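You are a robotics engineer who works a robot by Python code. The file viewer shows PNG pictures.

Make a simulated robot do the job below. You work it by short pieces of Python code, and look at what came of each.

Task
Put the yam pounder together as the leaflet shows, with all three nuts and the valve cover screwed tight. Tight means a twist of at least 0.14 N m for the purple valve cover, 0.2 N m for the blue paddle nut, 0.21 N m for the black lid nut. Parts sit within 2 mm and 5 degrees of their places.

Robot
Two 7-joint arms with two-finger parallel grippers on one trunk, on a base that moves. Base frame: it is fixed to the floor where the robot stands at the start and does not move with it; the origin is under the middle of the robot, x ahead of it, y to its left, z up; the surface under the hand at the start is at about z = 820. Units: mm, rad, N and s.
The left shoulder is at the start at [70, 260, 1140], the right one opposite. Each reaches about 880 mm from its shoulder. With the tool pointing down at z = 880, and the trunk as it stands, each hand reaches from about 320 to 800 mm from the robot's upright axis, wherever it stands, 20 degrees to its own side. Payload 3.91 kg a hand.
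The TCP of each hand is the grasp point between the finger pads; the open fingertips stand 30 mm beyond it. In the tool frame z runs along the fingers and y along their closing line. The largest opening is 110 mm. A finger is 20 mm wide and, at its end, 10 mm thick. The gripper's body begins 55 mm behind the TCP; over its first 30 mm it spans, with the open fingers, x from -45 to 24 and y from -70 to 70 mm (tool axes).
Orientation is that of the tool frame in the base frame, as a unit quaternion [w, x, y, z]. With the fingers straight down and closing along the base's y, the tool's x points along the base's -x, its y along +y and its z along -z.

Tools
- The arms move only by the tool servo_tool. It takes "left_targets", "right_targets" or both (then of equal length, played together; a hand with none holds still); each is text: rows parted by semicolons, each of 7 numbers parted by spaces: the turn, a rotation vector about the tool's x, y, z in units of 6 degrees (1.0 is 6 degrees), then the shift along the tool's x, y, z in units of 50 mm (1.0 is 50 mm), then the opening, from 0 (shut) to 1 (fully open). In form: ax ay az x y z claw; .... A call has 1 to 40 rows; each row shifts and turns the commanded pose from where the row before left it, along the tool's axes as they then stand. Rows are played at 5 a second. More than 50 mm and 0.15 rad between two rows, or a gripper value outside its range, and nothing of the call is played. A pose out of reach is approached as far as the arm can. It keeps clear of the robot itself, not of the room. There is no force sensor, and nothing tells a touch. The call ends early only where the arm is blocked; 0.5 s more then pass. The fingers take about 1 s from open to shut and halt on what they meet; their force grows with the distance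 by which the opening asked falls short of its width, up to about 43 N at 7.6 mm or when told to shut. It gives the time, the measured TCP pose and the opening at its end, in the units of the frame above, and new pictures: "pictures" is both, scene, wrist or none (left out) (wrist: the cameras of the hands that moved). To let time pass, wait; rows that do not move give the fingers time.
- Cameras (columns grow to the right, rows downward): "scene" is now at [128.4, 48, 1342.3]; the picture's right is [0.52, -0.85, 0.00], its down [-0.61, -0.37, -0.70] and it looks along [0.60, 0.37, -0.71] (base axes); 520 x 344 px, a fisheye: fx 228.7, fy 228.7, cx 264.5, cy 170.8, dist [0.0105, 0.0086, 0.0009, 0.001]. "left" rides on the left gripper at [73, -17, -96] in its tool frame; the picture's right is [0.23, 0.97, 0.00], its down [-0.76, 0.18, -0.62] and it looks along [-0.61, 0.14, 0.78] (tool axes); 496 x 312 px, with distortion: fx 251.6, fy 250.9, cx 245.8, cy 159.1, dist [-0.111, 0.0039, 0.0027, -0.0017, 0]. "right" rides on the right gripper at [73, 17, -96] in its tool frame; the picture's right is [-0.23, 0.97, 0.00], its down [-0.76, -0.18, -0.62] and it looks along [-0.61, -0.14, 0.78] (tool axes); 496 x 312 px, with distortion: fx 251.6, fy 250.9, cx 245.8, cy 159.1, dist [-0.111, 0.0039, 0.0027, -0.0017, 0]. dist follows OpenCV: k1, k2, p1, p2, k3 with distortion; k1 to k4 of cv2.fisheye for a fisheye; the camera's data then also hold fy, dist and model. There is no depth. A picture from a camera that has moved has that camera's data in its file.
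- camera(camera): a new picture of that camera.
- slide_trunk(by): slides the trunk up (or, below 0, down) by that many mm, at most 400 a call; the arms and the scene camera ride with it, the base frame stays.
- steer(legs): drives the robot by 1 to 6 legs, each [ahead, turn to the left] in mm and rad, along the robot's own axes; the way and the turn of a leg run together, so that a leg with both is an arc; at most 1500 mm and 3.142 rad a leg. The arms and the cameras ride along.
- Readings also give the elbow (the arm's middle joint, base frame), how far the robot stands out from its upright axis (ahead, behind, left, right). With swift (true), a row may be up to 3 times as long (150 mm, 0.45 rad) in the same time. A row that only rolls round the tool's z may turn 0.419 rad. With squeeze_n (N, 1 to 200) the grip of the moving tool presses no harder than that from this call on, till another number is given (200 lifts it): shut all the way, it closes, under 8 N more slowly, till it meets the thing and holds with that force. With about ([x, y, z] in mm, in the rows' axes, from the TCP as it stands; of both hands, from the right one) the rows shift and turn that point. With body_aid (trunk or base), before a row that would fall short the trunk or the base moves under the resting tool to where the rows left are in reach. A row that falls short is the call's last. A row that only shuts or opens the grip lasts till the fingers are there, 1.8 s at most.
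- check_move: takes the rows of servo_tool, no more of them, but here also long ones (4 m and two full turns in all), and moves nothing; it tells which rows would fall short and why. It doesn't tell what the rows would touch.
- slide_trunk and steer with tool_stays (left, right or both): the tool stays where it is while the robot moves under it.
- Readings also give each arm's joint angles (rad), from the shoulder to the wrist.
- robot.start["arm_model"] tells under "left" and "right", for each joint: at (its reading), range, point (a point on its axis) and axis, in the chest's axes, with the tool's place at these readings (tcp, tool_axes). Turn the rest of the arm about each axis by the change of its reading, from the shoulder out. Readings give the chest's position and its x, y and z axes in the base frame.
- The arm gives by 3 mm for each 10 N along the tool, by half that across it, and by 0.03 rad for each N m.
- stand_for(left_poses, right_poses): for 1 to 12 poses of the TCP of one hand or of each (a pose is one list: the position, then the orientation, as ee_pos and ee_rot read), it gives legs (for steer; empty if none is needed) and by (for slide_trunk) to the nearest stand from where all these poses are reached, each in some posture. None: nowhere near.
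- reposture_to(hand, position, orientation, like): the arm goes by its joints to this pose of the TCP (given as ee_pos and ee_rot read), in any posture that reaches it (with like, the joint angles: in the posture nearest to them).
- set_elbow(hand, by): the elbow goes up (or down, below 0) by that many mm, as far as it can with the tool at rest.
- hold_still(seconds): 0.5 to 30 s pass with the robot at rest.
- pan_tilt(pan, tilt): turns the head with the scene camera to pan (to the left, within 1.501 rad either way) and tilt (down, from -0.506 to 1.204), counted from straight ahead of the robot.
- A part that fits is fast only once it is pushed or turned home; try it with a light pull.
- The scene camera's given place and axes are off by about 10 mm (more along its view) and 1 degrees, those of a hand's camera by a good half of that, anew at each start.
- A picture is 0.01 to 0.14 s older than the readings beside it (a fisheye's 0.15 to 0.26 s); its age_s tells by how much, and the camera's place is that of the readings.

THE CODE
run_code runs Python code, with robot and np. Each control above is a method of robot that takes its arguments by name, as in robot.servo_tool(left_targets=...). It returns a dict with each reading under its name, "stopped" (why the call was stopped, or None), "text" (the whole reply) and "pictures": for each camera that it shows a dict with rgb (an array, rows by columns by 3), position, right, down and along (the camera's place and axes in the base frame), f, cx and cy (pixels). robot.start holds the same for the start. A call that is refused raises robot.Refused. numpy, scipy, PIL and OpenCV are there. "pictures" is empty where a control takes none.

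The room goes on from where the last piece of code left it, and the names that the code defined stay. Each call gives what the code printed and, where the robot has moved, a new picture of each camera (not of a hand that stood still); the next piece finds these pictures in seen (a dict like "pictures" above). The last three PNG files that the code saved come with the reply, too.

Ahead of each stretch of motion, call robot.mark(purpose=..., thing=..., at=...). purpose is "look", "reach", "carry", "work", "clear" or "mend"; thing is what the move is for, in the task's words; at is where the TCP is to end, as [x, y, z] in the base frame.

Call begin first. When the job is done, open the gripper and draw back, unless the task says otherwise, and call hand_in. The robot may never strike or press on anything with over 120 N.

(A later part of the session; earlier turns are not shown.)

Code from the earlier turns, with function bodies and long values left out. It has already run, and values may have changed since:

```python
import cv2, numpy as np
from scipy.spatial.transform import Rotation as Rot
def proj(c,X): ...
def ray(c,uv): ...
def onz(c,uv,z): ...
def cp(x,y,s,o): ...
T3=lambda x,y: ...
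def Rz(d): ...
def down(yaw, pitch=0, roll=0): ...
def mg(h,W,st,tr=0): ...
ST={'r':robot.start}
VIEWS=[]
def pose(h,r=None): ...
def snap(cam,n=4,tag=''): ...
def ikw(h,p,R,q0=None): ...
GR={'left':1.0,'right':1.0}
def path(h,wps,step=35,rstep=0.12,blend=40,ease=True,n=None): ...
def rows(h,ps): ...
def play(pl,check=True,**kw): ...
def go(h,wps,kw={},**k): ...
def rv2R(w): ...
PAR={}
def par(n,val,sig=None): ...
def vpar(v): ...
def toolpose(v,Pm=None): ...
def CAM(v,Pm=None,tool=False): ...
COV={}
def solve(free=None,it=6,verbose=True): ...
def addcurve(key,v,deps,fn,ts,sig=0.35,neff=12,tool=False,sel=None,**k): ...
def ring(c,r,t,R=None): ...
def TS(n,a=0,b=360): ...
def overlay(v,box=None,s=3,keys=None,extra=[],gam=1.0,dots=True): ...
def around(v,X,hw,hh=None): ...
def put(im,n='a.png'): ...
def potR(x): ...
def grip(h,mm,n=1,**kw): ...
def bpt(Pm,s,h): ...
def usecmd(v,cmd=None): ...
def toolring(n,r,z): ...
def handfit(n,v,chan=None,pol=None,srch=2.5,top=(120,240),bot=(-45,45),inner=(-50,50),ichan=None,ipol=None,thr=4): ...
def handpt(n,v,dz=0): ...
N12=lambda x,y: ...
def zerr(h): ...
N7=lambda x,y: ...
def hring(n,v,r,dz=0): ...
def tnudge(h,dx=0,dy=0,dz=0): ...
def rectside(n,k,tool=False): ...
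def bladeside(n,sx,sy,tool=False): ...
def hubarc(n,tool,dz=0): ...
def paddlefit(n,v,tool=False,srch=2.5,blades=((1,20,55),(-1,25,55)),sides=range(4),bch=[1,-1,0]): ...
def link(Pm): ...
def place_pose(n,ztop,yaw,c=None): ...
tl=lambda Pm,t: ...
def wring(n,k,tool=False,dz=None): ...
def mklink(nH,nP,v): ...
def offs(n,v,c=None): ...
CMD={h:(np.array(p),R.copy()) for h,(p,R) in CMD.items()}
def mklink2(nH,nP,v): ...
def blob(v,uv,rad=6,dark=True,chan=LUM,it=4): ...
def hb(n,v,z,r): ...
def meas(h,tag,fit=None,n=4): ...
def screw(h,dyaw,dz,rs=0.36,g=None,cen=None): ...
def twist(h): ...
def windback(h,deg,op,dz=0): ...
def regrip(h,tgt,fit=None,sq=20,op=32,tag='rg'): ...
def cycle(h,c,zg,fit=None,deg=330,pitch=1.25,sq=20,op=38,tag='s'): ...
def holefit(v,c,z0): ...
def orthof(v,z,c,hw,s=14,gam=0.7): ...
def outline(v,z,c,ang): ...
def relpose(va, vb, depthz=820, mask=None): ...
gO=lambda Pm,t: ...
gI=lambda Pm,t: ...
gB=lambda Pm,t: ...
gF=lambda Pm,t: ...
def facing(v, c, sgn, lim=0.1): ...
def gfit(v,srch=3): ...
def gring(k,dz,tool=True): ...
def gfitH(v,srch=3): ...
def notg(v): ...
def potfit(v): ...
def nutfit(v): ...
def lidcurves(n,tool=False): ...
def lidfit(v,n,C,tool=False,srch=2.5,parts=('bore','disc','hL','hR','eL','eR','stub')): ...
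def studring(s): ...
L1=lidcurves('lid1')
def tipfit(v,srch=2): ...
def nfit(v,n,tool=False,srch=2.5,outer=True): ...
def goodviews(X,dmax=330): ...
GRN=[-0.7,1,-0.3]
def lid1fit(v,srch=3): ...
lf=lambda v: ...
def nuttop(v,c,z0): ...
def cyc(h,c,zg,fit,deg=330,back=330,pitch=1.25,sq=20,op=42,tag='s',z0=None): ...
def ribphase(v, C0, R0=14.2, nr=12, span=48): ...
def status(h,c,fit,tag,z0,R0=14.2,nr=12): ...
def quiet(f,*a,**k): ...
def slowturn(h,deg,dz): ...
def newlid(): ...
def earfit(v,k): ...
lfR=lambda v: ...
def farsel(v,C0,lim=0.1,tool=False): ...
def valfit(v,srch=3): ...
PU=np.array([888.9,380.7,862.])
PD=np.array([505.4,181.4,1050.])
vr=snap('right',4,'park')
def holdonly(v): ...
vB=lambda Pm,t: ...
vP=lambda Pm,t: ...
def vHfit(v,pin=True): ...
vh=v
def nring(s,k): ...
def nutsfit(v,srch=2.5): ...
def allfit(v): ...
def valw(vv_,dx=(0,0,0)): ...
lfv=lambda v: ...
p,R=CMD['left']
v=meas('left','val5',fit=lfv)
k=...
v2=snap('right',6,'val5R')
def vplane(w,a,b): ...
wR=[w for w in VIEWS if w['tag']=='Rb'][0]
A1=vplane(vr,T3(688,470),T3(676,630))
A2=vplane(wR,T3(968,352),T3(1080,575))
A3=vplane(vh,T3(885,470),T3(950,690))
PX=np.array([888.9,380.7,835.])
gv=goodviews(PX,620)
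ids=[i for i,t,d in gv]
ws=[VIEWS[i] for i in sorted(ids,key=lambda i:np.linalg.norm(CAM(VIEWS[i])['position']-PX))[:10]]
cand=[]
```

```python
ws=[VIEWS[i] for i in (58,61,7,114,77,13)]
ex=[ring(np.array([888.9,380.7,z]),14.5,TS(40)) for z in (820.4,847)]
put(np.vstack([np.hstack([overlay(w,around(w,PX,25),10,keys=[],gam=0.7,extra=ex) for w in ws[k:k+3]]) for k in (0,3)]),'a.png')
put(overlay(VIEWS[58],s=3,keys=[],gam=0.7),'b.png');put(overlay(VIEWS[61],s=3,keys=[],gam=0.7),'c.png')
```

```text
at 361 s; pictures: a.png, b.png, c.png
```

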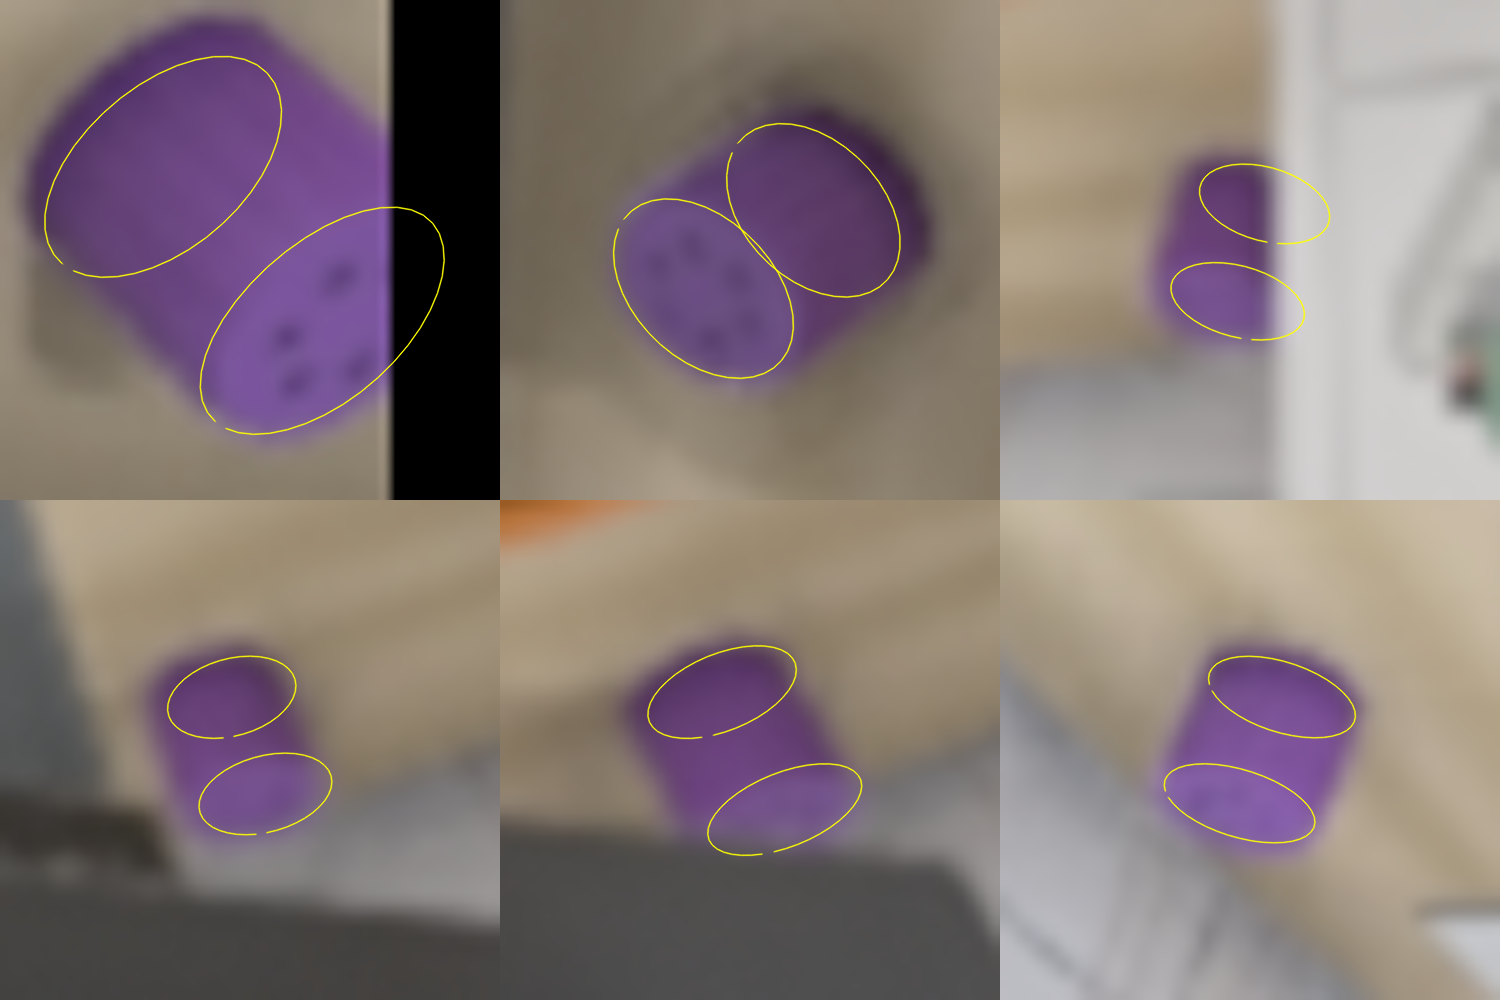

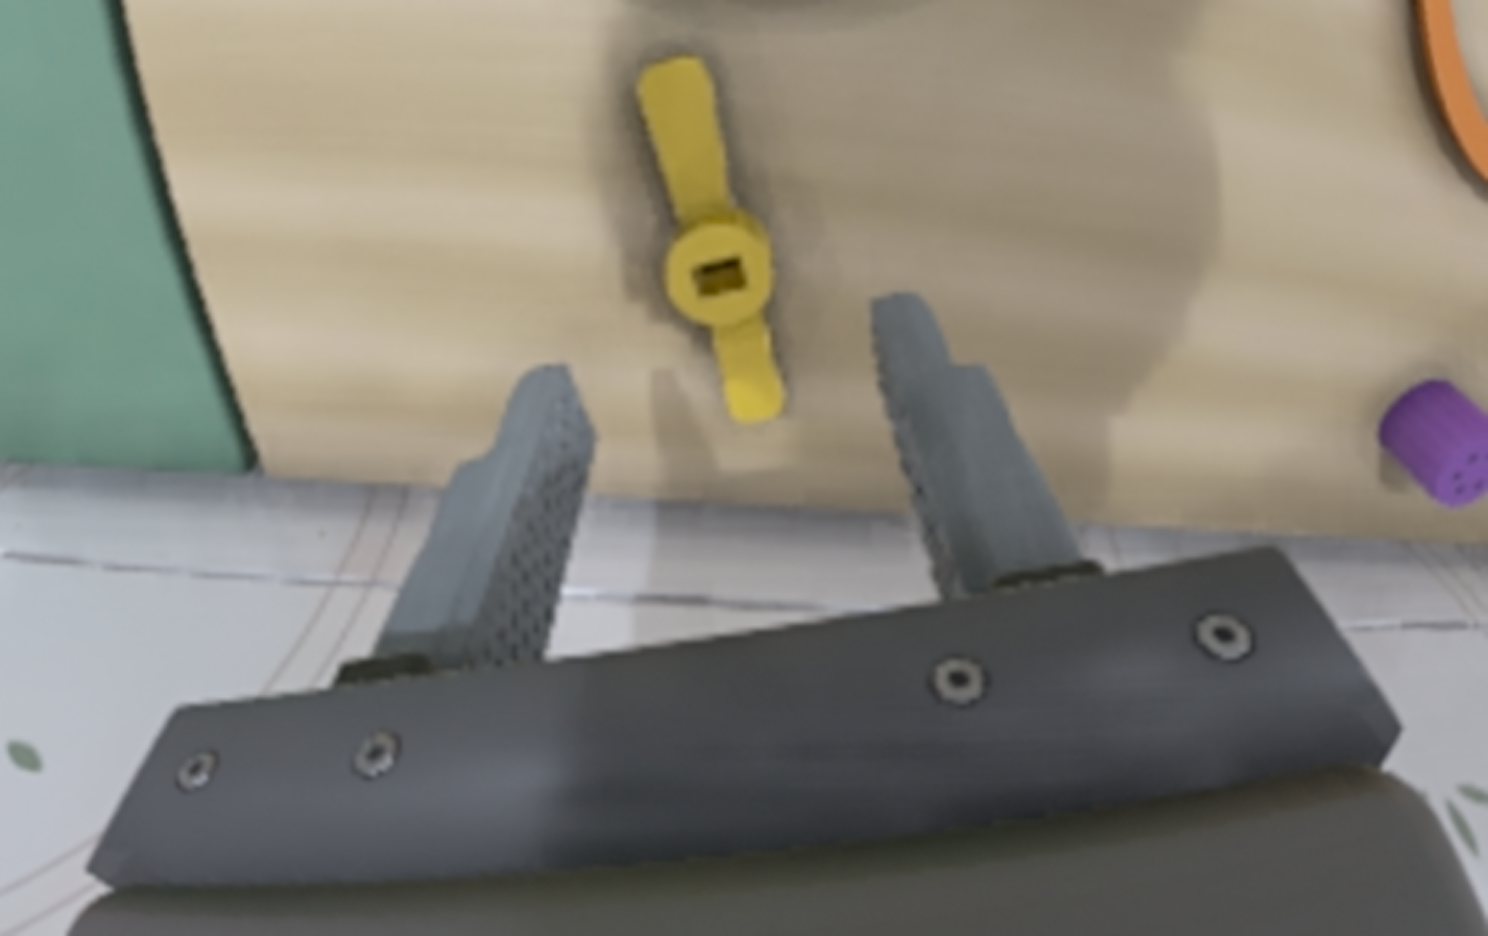

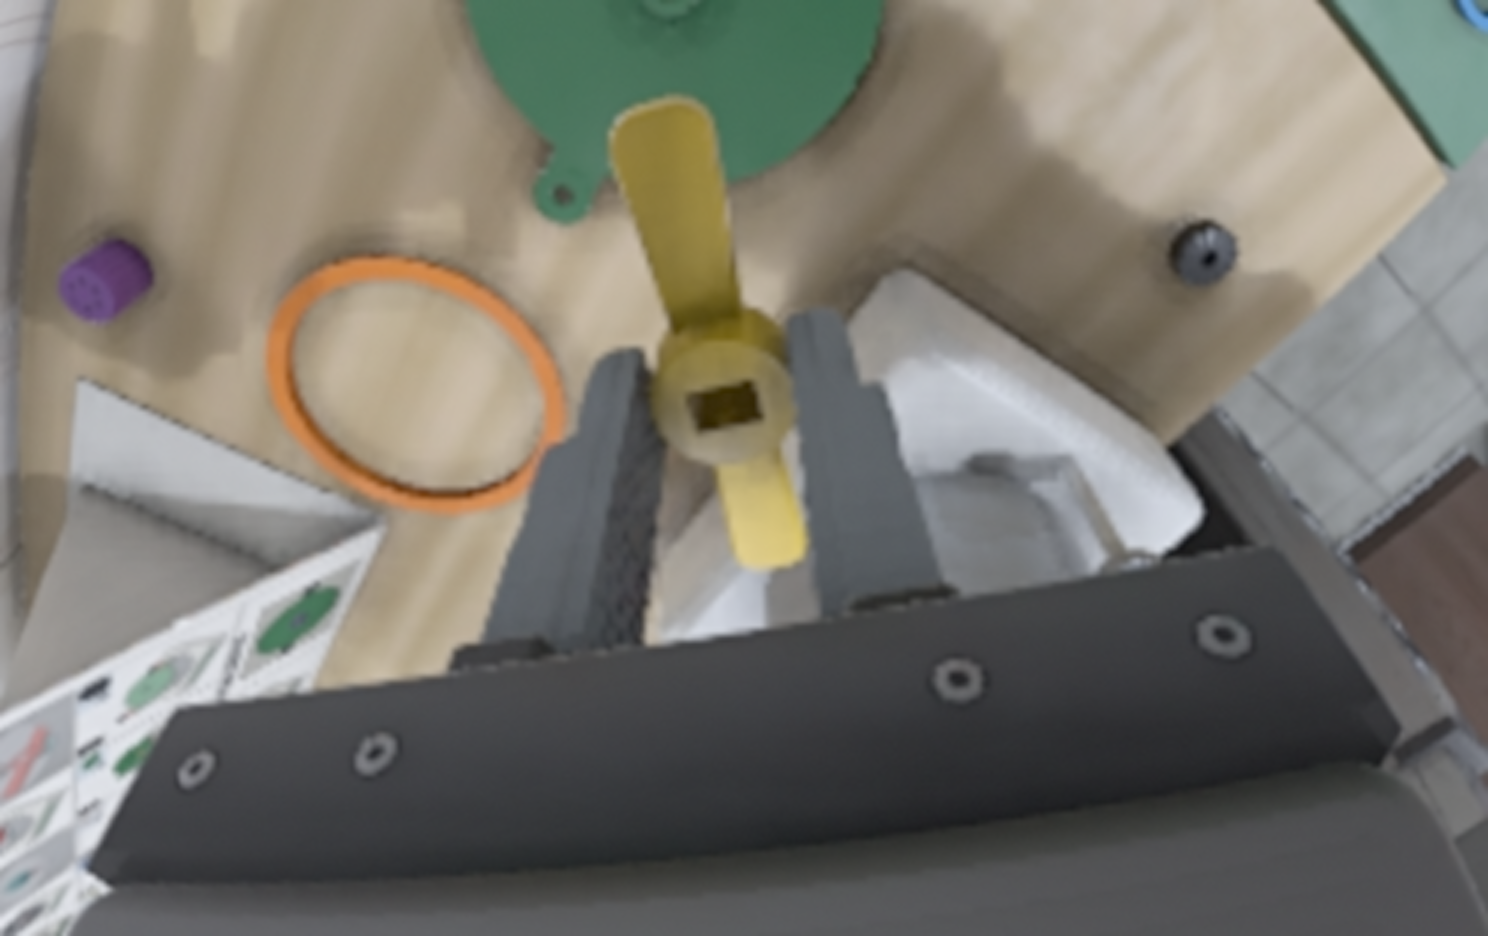

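```python
par('cov',[888,379,850,16,820.4],[4,4,4,2,0.2])
PUR=[0.3,-1,0.7]
cT=wring('cov',3);cB=lambda Pm,t:ring(np.r_[Pm['cov'][:2],Pm['cov'][4]],Pm['cov'][3],t)
def covfit(v,srch=4):
    C0=PAR['cov'][:3];fs=farsel(v,C0,0.0)
    return (addcurve('covT',v,['cov'],cT,TS(36),srch=srch,chan=PUR,thr=4,neff=6,sel=fs,sig=0.5),addcurve('covB',v,['cov'],cB,TS(36),srch=srch,chan=PUR,thr=4,neff=6,sel=lambda X,uv:~fs(X,uv),sig=0.5))
ws=[VIEWS[i] for i in (58,61,114,77,13)]
for it in range(4): k=[covfit(w,4 if it<2 else 2.5) for w in ws];solve(free=['cov']+[vpar(w) for w in ws[:2]],verbose=False)
print(k,np.round(PAR['cov'],2),np.round(COV['cov'],2))
put(np.hstack([overlay(w,around(w,PX,30),5,keys=['cov'],gam=0.7) for w in ws]),'a.png')
print('wall',[round(float(x@[0.969,0.247,0]),1) for x in onz(CAM(VIEWS[58]),np.array([T3(270,475),T3(700,503),T3(1150,528),T3(1400,540)]),820.4)])
def covgrasp(az,pitch,back=0,c=None,h=838.5,s=20):
    R=down(az+180,-pitch);c=PAR['cov'][:2] if c is None else c
    return np.r_[c,h]-R[:,2]*(s+back),R
CMD['left']=(np.array([504.3,181.6,1046.5]),CMD['left'][1])
for az,pitch in ((18,38),(18,42),(24,42),(24,46),(18,46),(28,48)):
    pg,Rg=covgrasp(az,pitch);pp,_=covgrasp(az,pitch,55)
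    pl=path('left',[(CMD['left'][0]+[0,0,42],CMD['left'][1],36),([640,260,1085],down(165+(az+15)*0.6,-pitch*0.45),56),(covgrasp(az,pitch,130)[0],Rg,56),(pp,Rg,56),(pg,Rg,56)],step=45,rstep=0.14)
    print(az,pitch,np.round(Rg[:,2],2),np.round(pg),len(pl),robot.check_move(left_targets=rows('left',pl))['text'][:300])
```

```text
[(6, 18), (18, 18), (4, 8), (0, 17), (18, 18)] [886.63 376.07 851.42  15.05 820.48] [0.27 0.32 0.44 0.2  0.18]
wall [1013.4, 1013.3, 1011.4, 1009.2]
18 38 [ 0.59  0.19 -0.79] [875. 372. 854.] 15 every row is in reach
18 42 [ 0.64  0.21 -0.74] [874. 372. 853.] 15 every row is in reach
24 42 [ 0.61  0.27 -0.74] [874. 371. 853.] 15 every row is in reach
24 46 [ 0.66  0.29 -0.69] [873. 370. 852.] 15 every row is in reach
18 46 [ 0.68  0.22 -0.69] [873. 372. 852.] 15 every row is in reach
28 48 [ 0.66  0.35 -0.67] [874. 369. 852.] 15 every row is in reach
at 361 s; pictures: scene, a.png
```

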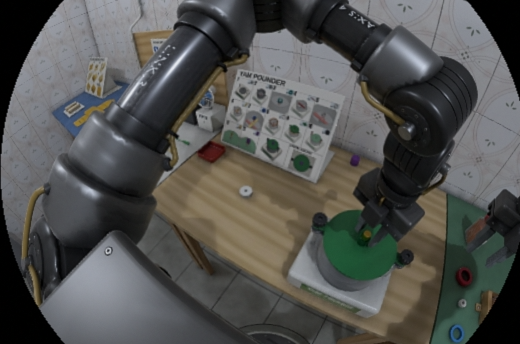

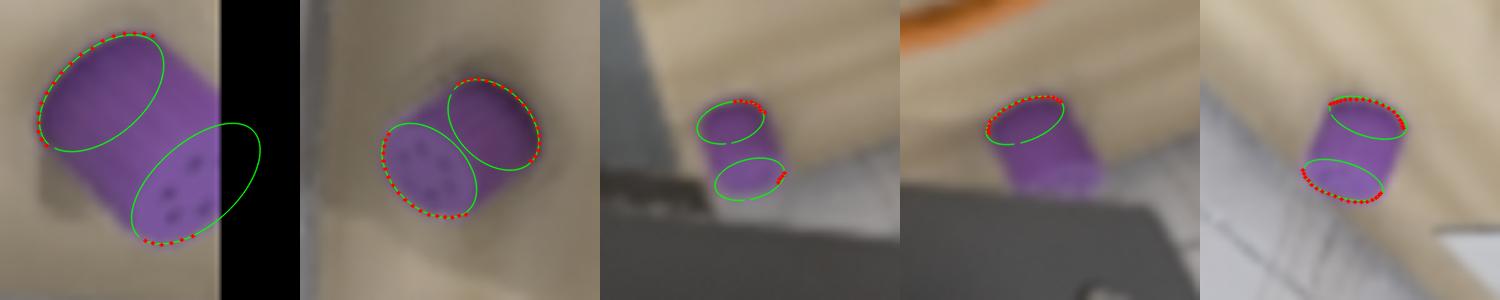

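```python
AZ,PI=22,40
pg,Rg=covgrasp(AZ,PI);pp,_=covgrasp(AZ,PI,52)
robot.mark(purpose='reach',thing='purple valve cover',at=[float(x) for x in np.round(pg)])
GR['left']=56/110
go('left',[(CMD['left'][0]+[0,0,44],CMD['left'][1],56),([640,260,1085],down(165+(AZ+15)*0.6,-PI*0.45),56),(covgrasp(AZ,PI,130)[0],Rg,56),(pp,Rg,56)],step=32,rstep=0.1,blend=40)
v=snap('left',4,'covpre');usecmd(v);vc=v
put(overlay(v,s=3,keys=[],gam=0.8,extra=[cT(PAR,TS(40)),cB(PAR,TS(40))]),'a.png')
s_=snap('scene',6,'covpre');put(overlay(s_,(200,60,460,320),4,gam=0.8),'b.png');print(ST['r']['left_elbow'],ST['r']['chest position'])
```

```text
NOTE ["left joints allow a turn about the tool's z of: [2.793, -6.283]"]
t 365.3 left cmd [843.7 358.7 893.7] yaw -158.0 err [-0.1 -3.8  2. ] [-0.0003  0.0044 -0.0091] w 55.9 q [1.616, -0.037, -2.173, 0.918, -0.836, -0.257, -0.382]
[501.8, 403.8, 1198.0] [120.3, 80.9, 1198.3]
at 365 s; pictures: scene, left, a.png, b.png
```

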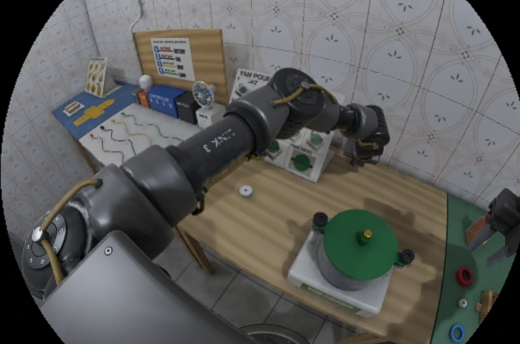

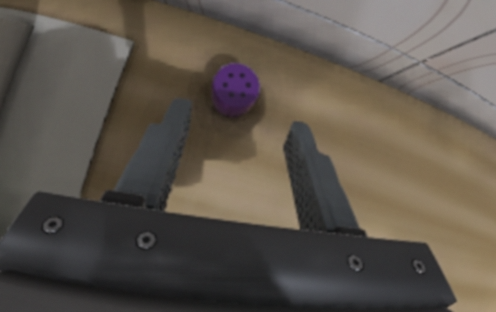

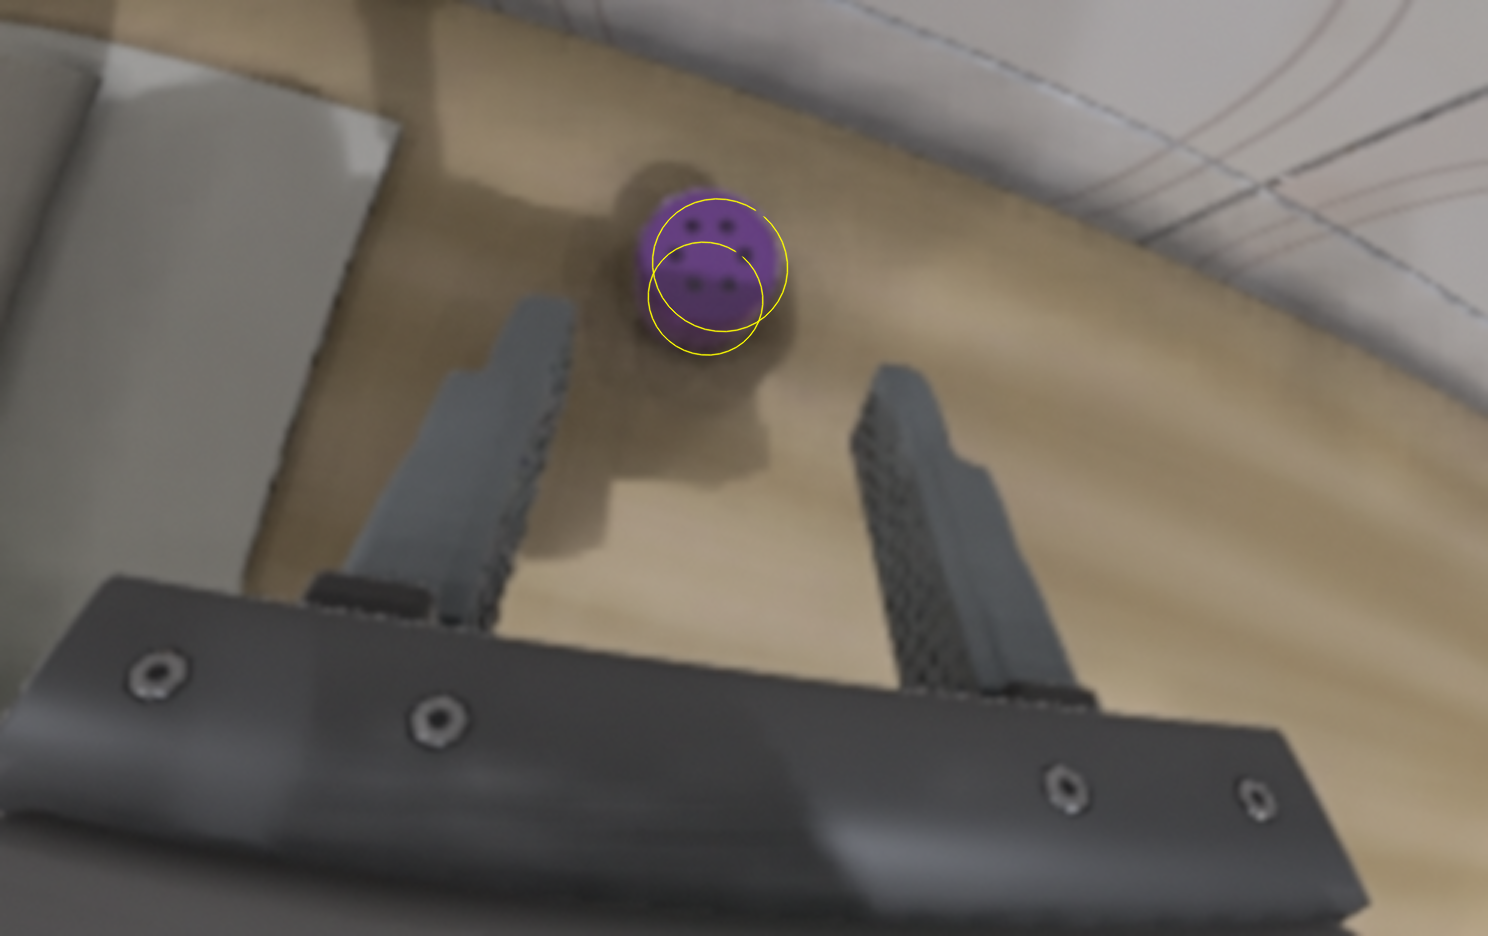

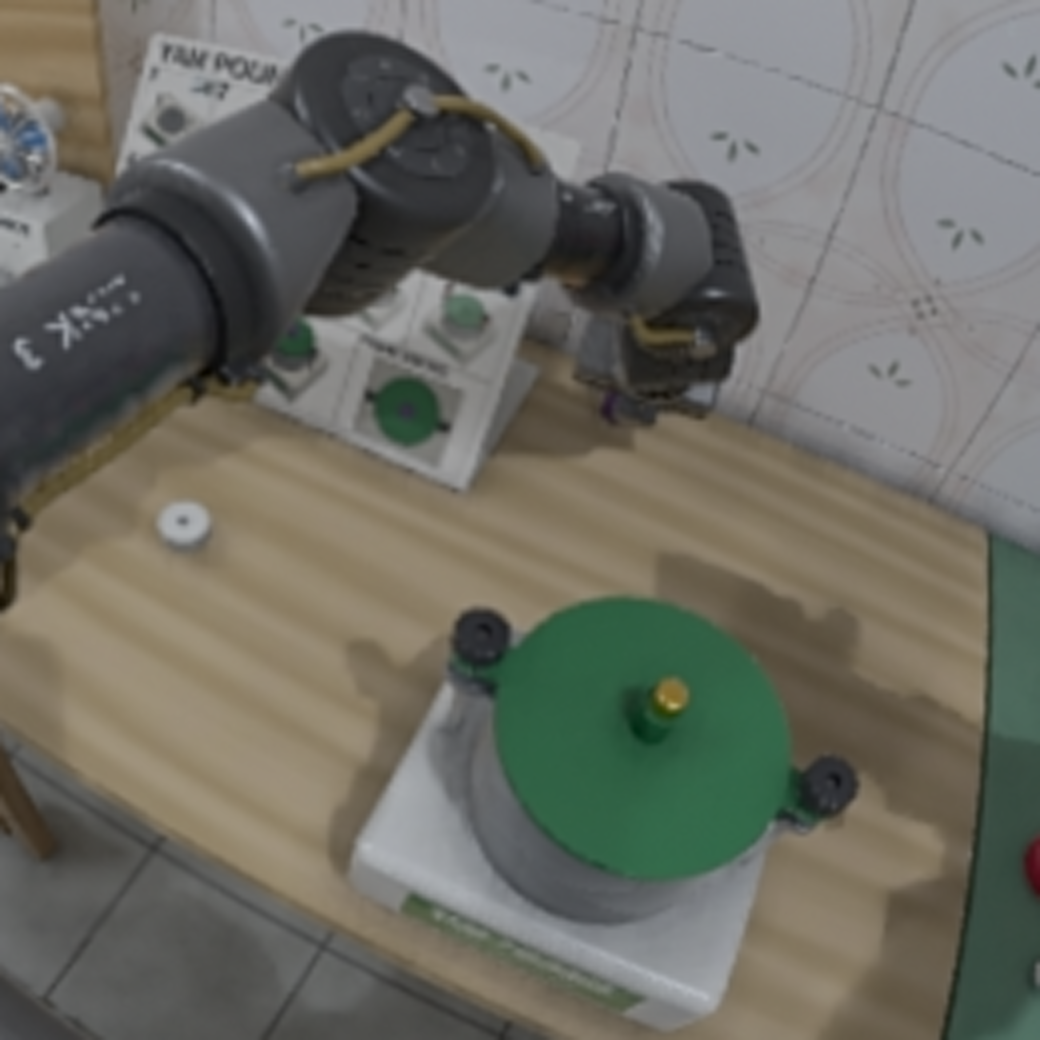

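```python
p,R=pose('left');Rc=CMD['left'][1]
Rn=rv2R(0.75*Rot.from_matrix(R@Rc.T).as_rotvec())@Rc
CMD['left']=(p*0.85+CMD['left'][0]*0.15,Rn);usecmd(vc)
def vents(v,guess,rad=2.2):
    g=cv2.GaussianBlur(v['rgbf'].sum(2),(0,0),0.6);o=[]
    for u in guess:
        u=np.array(u,float)
        for it in range(6):
            X,Y=np.meshgrid(np.arange(int(u[0])-5,int(u[0])+7),np.arange(int(u[1])-5,int(u[1])+7));d=np.hypot(X-u[0],Y-u[1]);I=g[Y,X]
            rim=(d>rad+0.3)&(d<rad+1.8);M=np.stack([np.ones(rim.sum()),X[rim]-u[0],Y[rim]-u[1]],1);k=np.linalg.lstsq(M,I[rim],rcond=None)[0]
            w=np.clip(k[0]+k[1]*(X-u[0])+k[2]*(Y-u[1])-I,0,None)*np.clip(rad+0.8-d,0,1);u=np.array([(w*X).sum(),(w*Y).sum()])/w.sum()
        o.append(u)
    return np.array(o)
uv=vents(vc,[T3(692,226),T3(727,226),T3(744,255),T3(728,285),T3(694,284),T3(676,256)]);print(np.round(uv,1))
X=onz(CAM(vc),uv,851.4);print(X.mean(0),np.linalg.norm(X-X.mean(0),axis=1))
old=PAR['cov'].copy();PAR['cov'][:2]=X.mean(0)[:2]
put(np.hstack([overlay(vc,(205,52,270,127),11,keys=[],gam=0.6),overlay(vc,(205,52,270,127),11,keys=[],gam=0.6,extra=[cT(PAR,TS(40)),cB(PAR,TS(40))])]),'a.png')
```

```text
[[230.3  74.8]
 [241.8  74.9]
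 [247.8  84.5]
 [242.5  94.4]
 [231.   94.2]
 [224.7  84.4]]
[887.23092364 378.53120453 851.4       ] [7.63356056 7.66650566 7.6706906  7.73008632 7.60523988 7.74381583]
at 365 s; pictures: a.png
```

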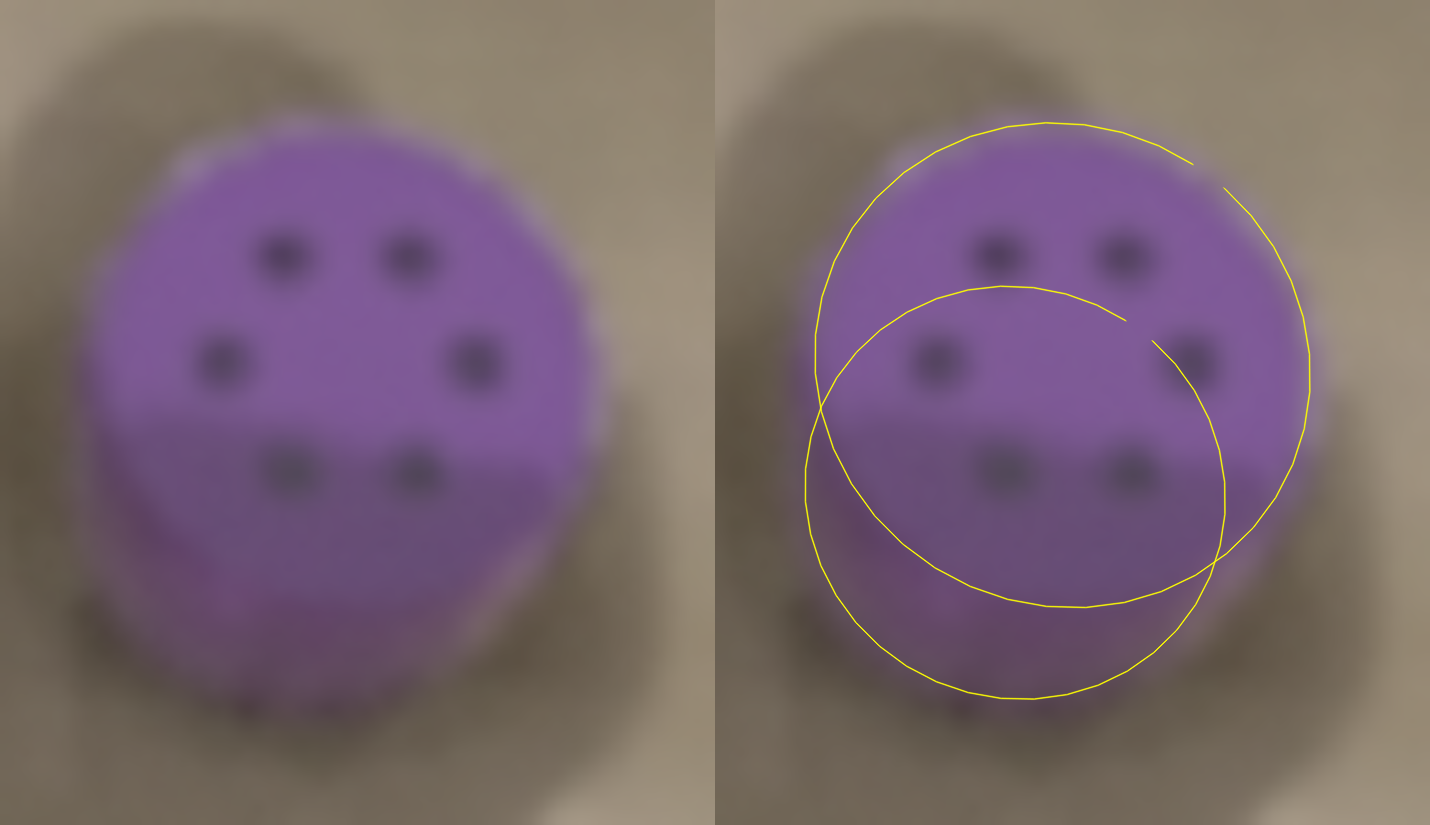

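```python
pg,Rg=covgrasp(AZ,PI,h=839)
go('left',[(pg,Rg,56)],step=15)
grip('left',0,squeeze_n=20)
v=snap('left',4,'covgrip');usecmd(v);vcg=v
put(overlay(v,s=3,keys=[],gam=0.7,extra=[cT(PAR,TS(40)),cB(PAR,TS(40))]),'a.png')
put(overlay(v,(200,85,280,175),10,keys=[],gam=0.6),'b.png')
```

```text
NOTE ["left joints allow a turn about the tool's z of: [2.618, -6.283]"]
t 366.9 left cmd [875.3 373.7 854.3] yaw -158.0 err [1.3 2.2 0.2] [ 0.0036 -0.0001  0.0007] w 55.9 q [1.449, -0.147, -2.183, 0.473, -0.745, -0.119, -0.6]
NOTE ["left joints allow a turn about the tool's z of: [2.618, -6.283]"]
t 369.5 left cmd [875.3 373.7 854.3] yaw -158.0 err [1.5 2.2 0.4] [ 0.0039 -0.002   0.0006] w 31.8 q [1.449, -0.145, -2.18, 0.476, -0.742, -0.122, -0.6]
at 369 s; pictures: scene, left, a.png, b.png
```

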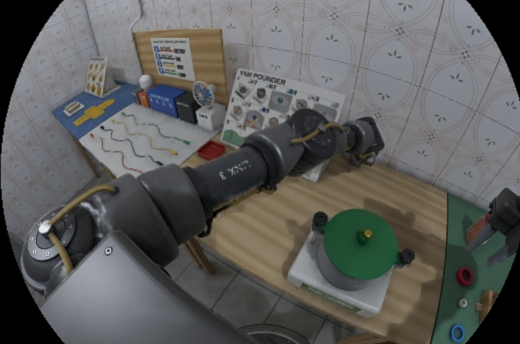

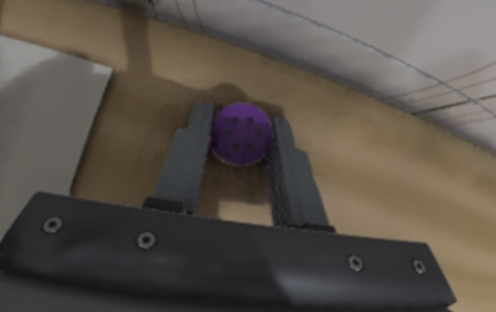

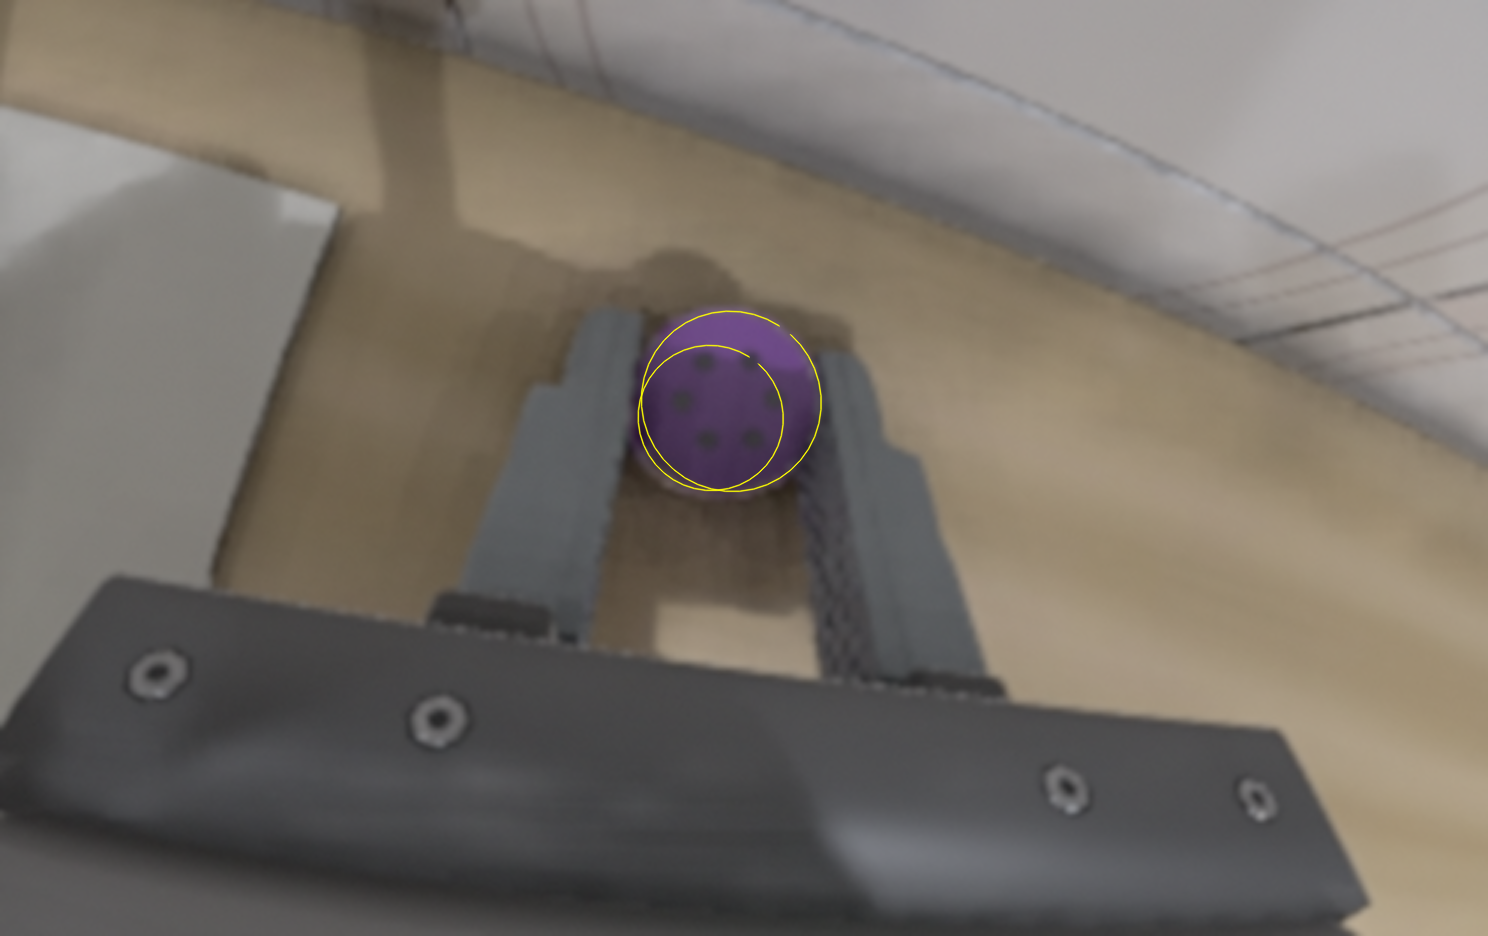

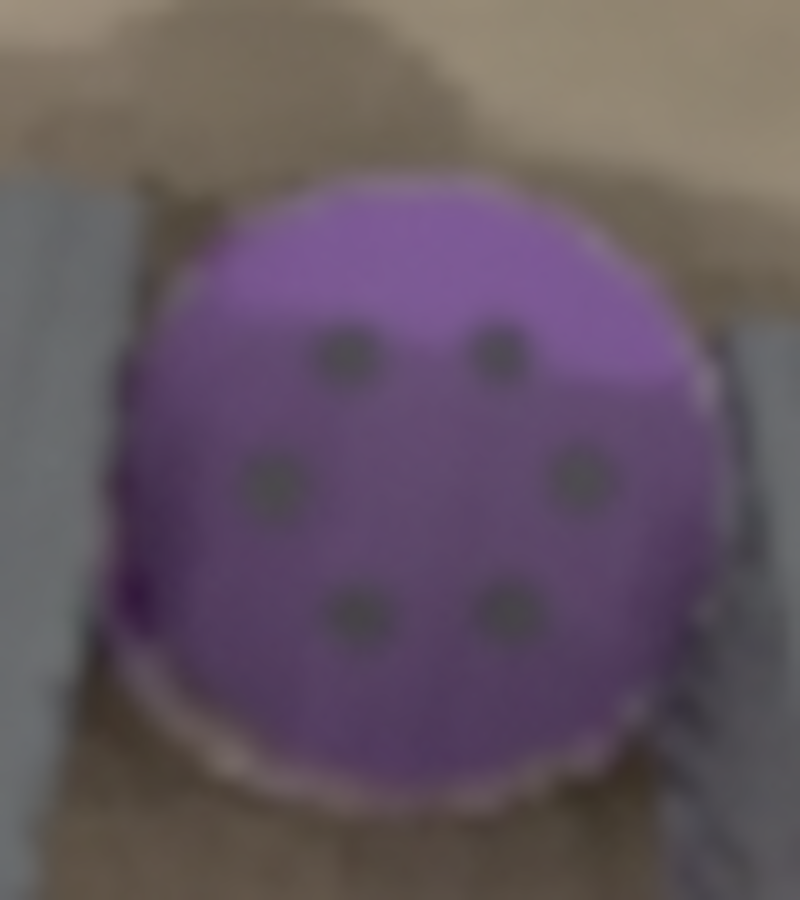

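```python
def ventsP(v,guess,rad=3.0):
    w=dict(v);f=v['rgbf'];ch=(f[...,0]+f[...,2])/2-f[...,1];ch=ch/(f.sum(2)/3+5)*100;w['rgbf']=np.repeat(ch[...,None],3,2).astype(np.float32);return vents(w,guess,rad)
B10=lambda x,y:cp(x,y,10,(200,85))
VG=[B10(348,355),B10(500,355),B10(582,480),B10(511,612),B10(360,615),B10(277,487)]
uvg=ventsP(vcg,VG);print(np.round(uvg,2));print(np.round(np.array(VG),2))
p0,R0=pose('left');R0=rv2R(0.4*Rot.from_matrix(CMD['left'][1]@R0.T).as_rotvec())@R0;ax=R0.T@[0,0,1]
ct=CAM(vcg,tool=True)
def ventsH(uv):
    r=ray(ct,uv);X=ct['position']+r*(100/-(r@ax))[:,None];m=X.mean(0);s=7.67/np.linalg.norm(X-m,axis=1).mean();return ct['position']+(m-ct['position'])*s
for u in (uvg,np.array(VG)):
    Xt=ventsH(u);print(np.round(Xt,2),'world',np.round(p0+R0@Xt,2))
# by the height instead
r=ray(ct,uvg.mean(0)[None])[0];t=(851.4-p0[2]-ax@ct['position'])/(r@ax);Xt2=ct['position']+r*t;print(np.round(Xt2,2))
for az in (-40,-60,-80,-100):
    R=down(az+180,-PI);pt=np.array([504.94,181.5,1075])-R@Xt2
    pl=path('left',[(CMD['left'][0]+[-8,-3,25],CMD['left'][1],0),([740,310,1010],CMD['left'][1],0),([600,230,1105],down((az+AZ)/2+180,-PI),0),(pt+[0,0,25],R,0),(pt,R,0),(pt-[0,0,38],R,0)],step=45,rstep=0.14)
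    print(az,np.round(pt),ikw('left',pt-[0,0,38],R),robot.check_move(left_targets=rows('left',pl))['text'][:300])
```

```text
[[234.39 120.1 ]
 [249.5  120.01]
 [257.6  132.53]
 [250.75 145.89]
 [235.43 146.1 ]
 [226.92 133.22]]
[[234.35 120.05]
 [249.55 120.05]
 [257.75 132.55]
 [250.65 145.75]
 [235.55 146.05]
 [227.25 133.25]]
[ 6.47  0.23 11.37] world [888.26 380.29 850.18]
[ 6.2   0.34 11.83] world [888.39 380.23 849.64]
[ 7.12  0.06 10.31]
-40 [ 496.  189. 1078.] (array([ 2.35,  0.09, -2.31,  2.48, -0.32, -0.56, -0.46]), np.float64(0.0), np.float64(0.03)) every row is in reach
-60 [ 499.  192. 1078.] (array([ 1.92,  0.45, -1.82,  2.39, -0.72, -0.26, -0.97]), np.float64(0.0), np.float64(0.12)) every row is in reach
-80 [ 503.  193. 1078.] (array([ 1.77,  0.52, -1.66,  2.25, -0.78,  0.06, -1.41]), np.float64(0.0), np.float64(0.27)) every row is in reach
-100 [ 507.  193. 1078.] (array([ 1.78,  0.48, -1.68,  2.07, -0.78,  0.37, -1.79]), np.float64(0.0), np.float64(0.44)) every row is in reach
at 369 s; pictures: scene
```

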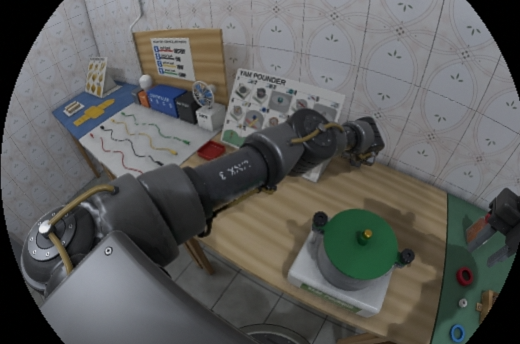

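```python
Xt=np.array([6.6,0.2,11.1]);AZ2=-70
p0,R0=pose('left');Rc=CMD['left'][1];CMD['left']=(0.7*p0+0.3*CMD['left'][0],Rc)
R=down(AZ2+180,-PI);SC=PAR['lid1'][:2].copy();pt=np.r_[SC,1069]-R@Xt
robot.mark(purpose='carry',thing='purple valve cover',at=[float(x) for x in np.round(pt-[0,0,32])])
p=CMD['left'][0]
go('left',[(p+[-8,-3,28],Rc,0),([740,310,1010],Rc,0),([590,228,1108],down((AZ2+AZ)/2+165,-PI),0),(pt+[0,0,28],R,0),(pt,R,0)],step=32,rstep=0.11,blend=40)
v=snap('left',4,'covhover');vh=v;p,Rm=pose('left');v['bp']=(p,Rm);v['cmd']=CMD['left']
put(overlay(v,s=3,keys=[],gam=0.7,extra=[L1['disc'](PAR,TS(90)),nring(1,1)(PAR,TS(40)),nring(-1,1)(PAR,TS(40))]),'a.png')
v2=snap('right',6,'covhoverR');usecmd(v2);put(overlay(v2,(0,90,200,250),6,keys=[],gam=0.7,extra=[L1['disc'](PAR,TS(90)),L1['stub'](PAR,TS(90))]),'b.png')
```

```text
NOTE ["left joints allow a turn about the tool's z of: [1.745, -4.014]"]
t 374.9 left cmd [ 501.   193.  1073.3] yaw 110.0 err [-1.6  0.2 -2.3] [ 0.0016 -0.006  -0.0004] w 31.8 q [1.888, 0.513, -1.663, 2.334, -0.78, -0.038, -1.145]
at 375 s; pictures: scene, left, a.png, b.png
```

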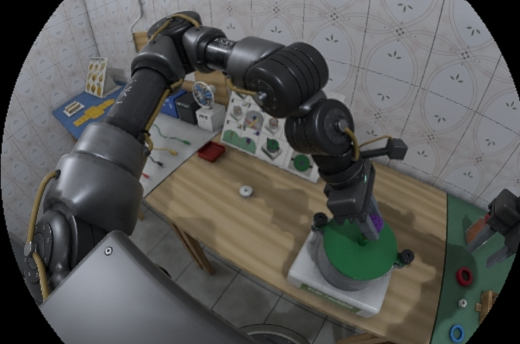

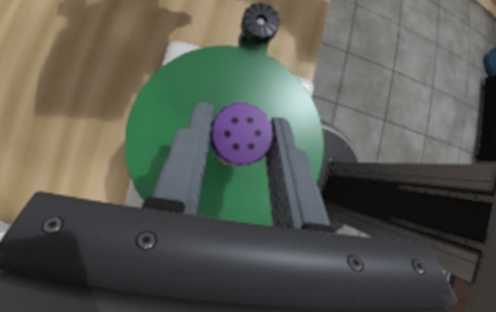

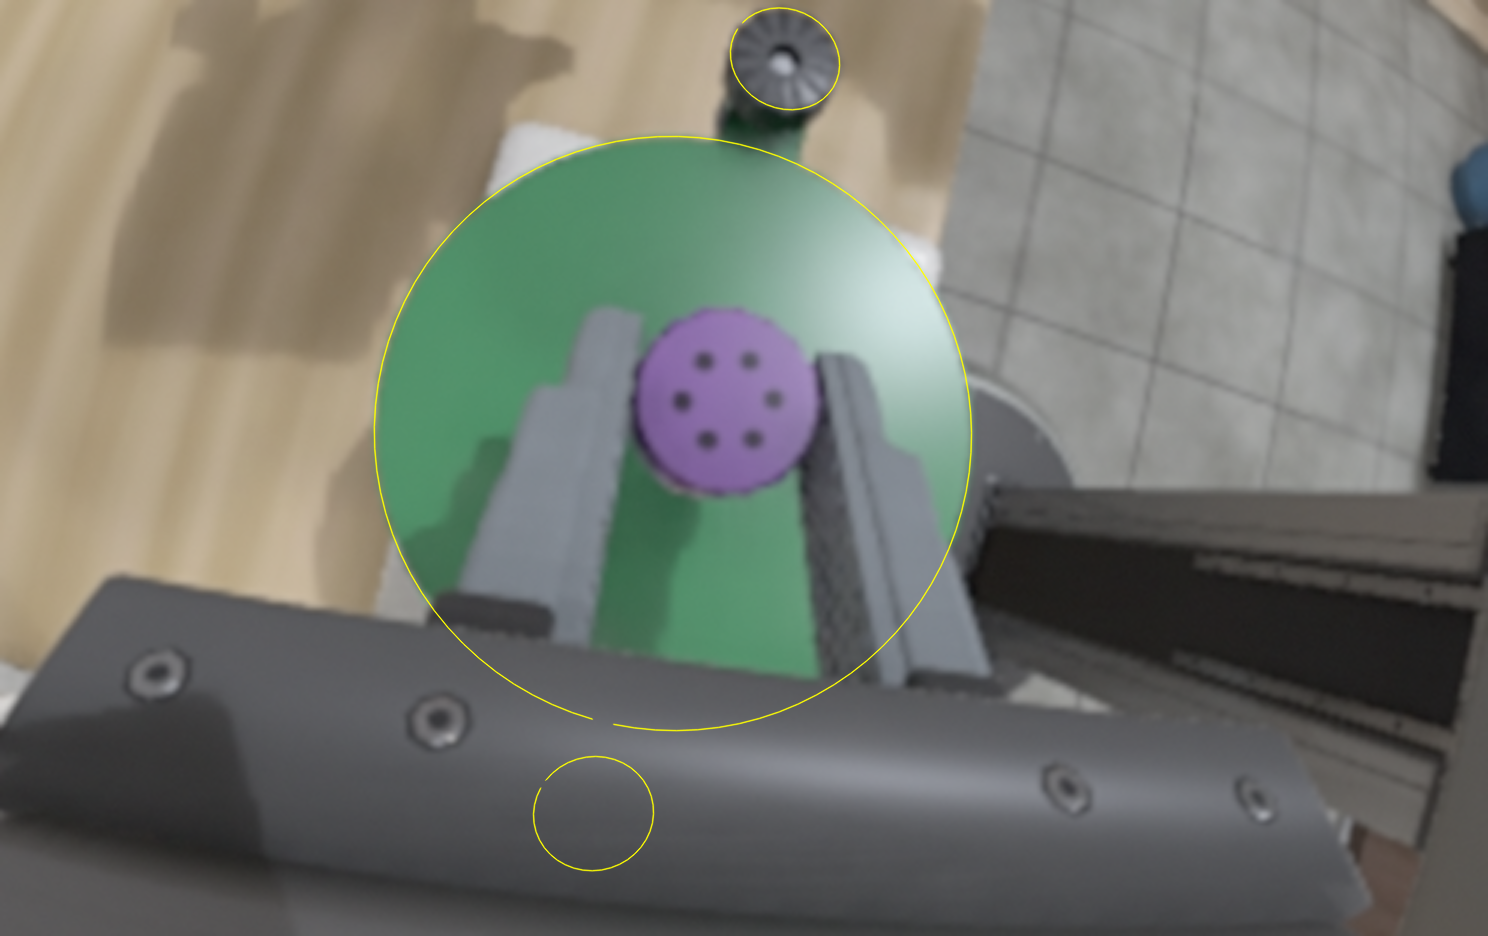

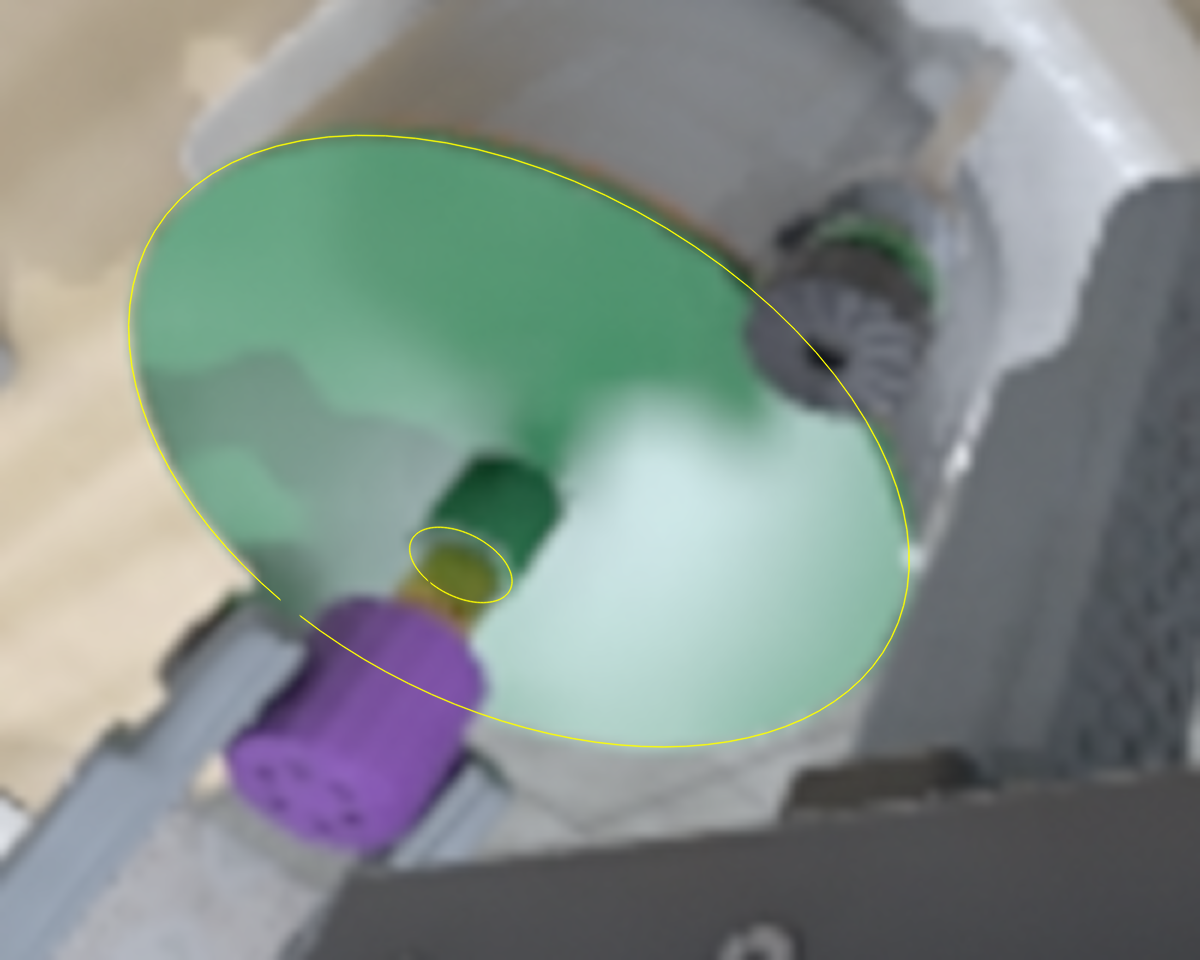

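```python
def topfit(v):
    a=addcurve('lid1disc',v,['lid1','lidd'],L1['disc'],[t for t in TS(120) if abs(np.sin(t))>0.25],srch=2.5,chan=GRN,thr=3,neff=16,sig=0.4)
    b=addcurve('bn-1',v,['nutz'],nring(-1,1),TS(48),srch=2.5,thr=6,neff=6,sel=farsel(v,bpt(PAR,-1,110),0.2));return a,b
def covstate(v,v2=None,refit=True):
    global Xt
    for it in range(3): k=topfit(v);solve(free=[vpar(v)],verbose=False)
    u=ventsP(v,uvg);p,R=toolpose(v);Xh=ventsH(u)
    X=p+R@Xt;a=R@ax
    print(k,'hand',np.round(p,2),'-cmd',np.round(p-CMD['left'][0],2),'vents shift',np.round(u.mean(0)-uvg.mean(0),2),'inhand',np.round(Xh,2),'\n top',np.round(X-np.r_[SC,0],2),'bottom',np.round(X-30.5*a-np.r_[SC,0],2),'axis',np.round(a[:2],4))
    return X,a
def cyl(X,a,r=15.9,h=30.5):
    Q=rv2R(np.cross([0,0,1],a));return [ring(np.array([0,0,z]),rr,TS(48))@Q.T+X for z,rr in((0,r),(-h,r),(0,7.67))]
X,a=covstate(vh)
def rfit(v2):
    for it in range(3):
        k=addcurve('lid1disc',v2,['lid1','lidd'],L1['disc'],[t for t in TS(90) if abs(np.sin(t))>0.3],srch=2.5,chan=GRN,thr=3,neff=12,sig=0.45),addcurve('bn-1',v2,['nutz'],nring(-1,1),TS(48),srch=2.5,thr=6,neff=5,sel=farsel(v2,bpt(PAR,-1,110),0.0));solve(free=[vpar(v2)],verbose=False)
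    print(k,np.round(toolpose(v2)[0],2))
rfit(v2)
put(overlay(v2,(25,155,105,245),11,keys=[],gam=0.7,extra=cyl(X,a)+[ring(PAR['lid1'][:3]-[0,0,z],11,TS(40)) for z in(0,22)]),'b.png')
put(overlay(vh,(110,0,340,230),4.5,keys=['lid1','bn'],gam=0.7,extra=cyl(X,a)),'a.png')
```

```text
(62, 19) hand [ 499.69  193.14 1071.16] -cmd [-1.26  0.12 -2.1 ] vents shift [-0.04  0.02] inhand [ 6.79  0.15 10.84] 
 top [-1.25000e+00  1.20000e-01  1.06691e+03] bottom [-1.11000e+00  2.00000e-01  1.03641e+03] axis [-0.0044 -0.0028]
(48, 22) [ 574.57  -30.7  1109.51]
at 375 s; pictures: b.png, a.png
```

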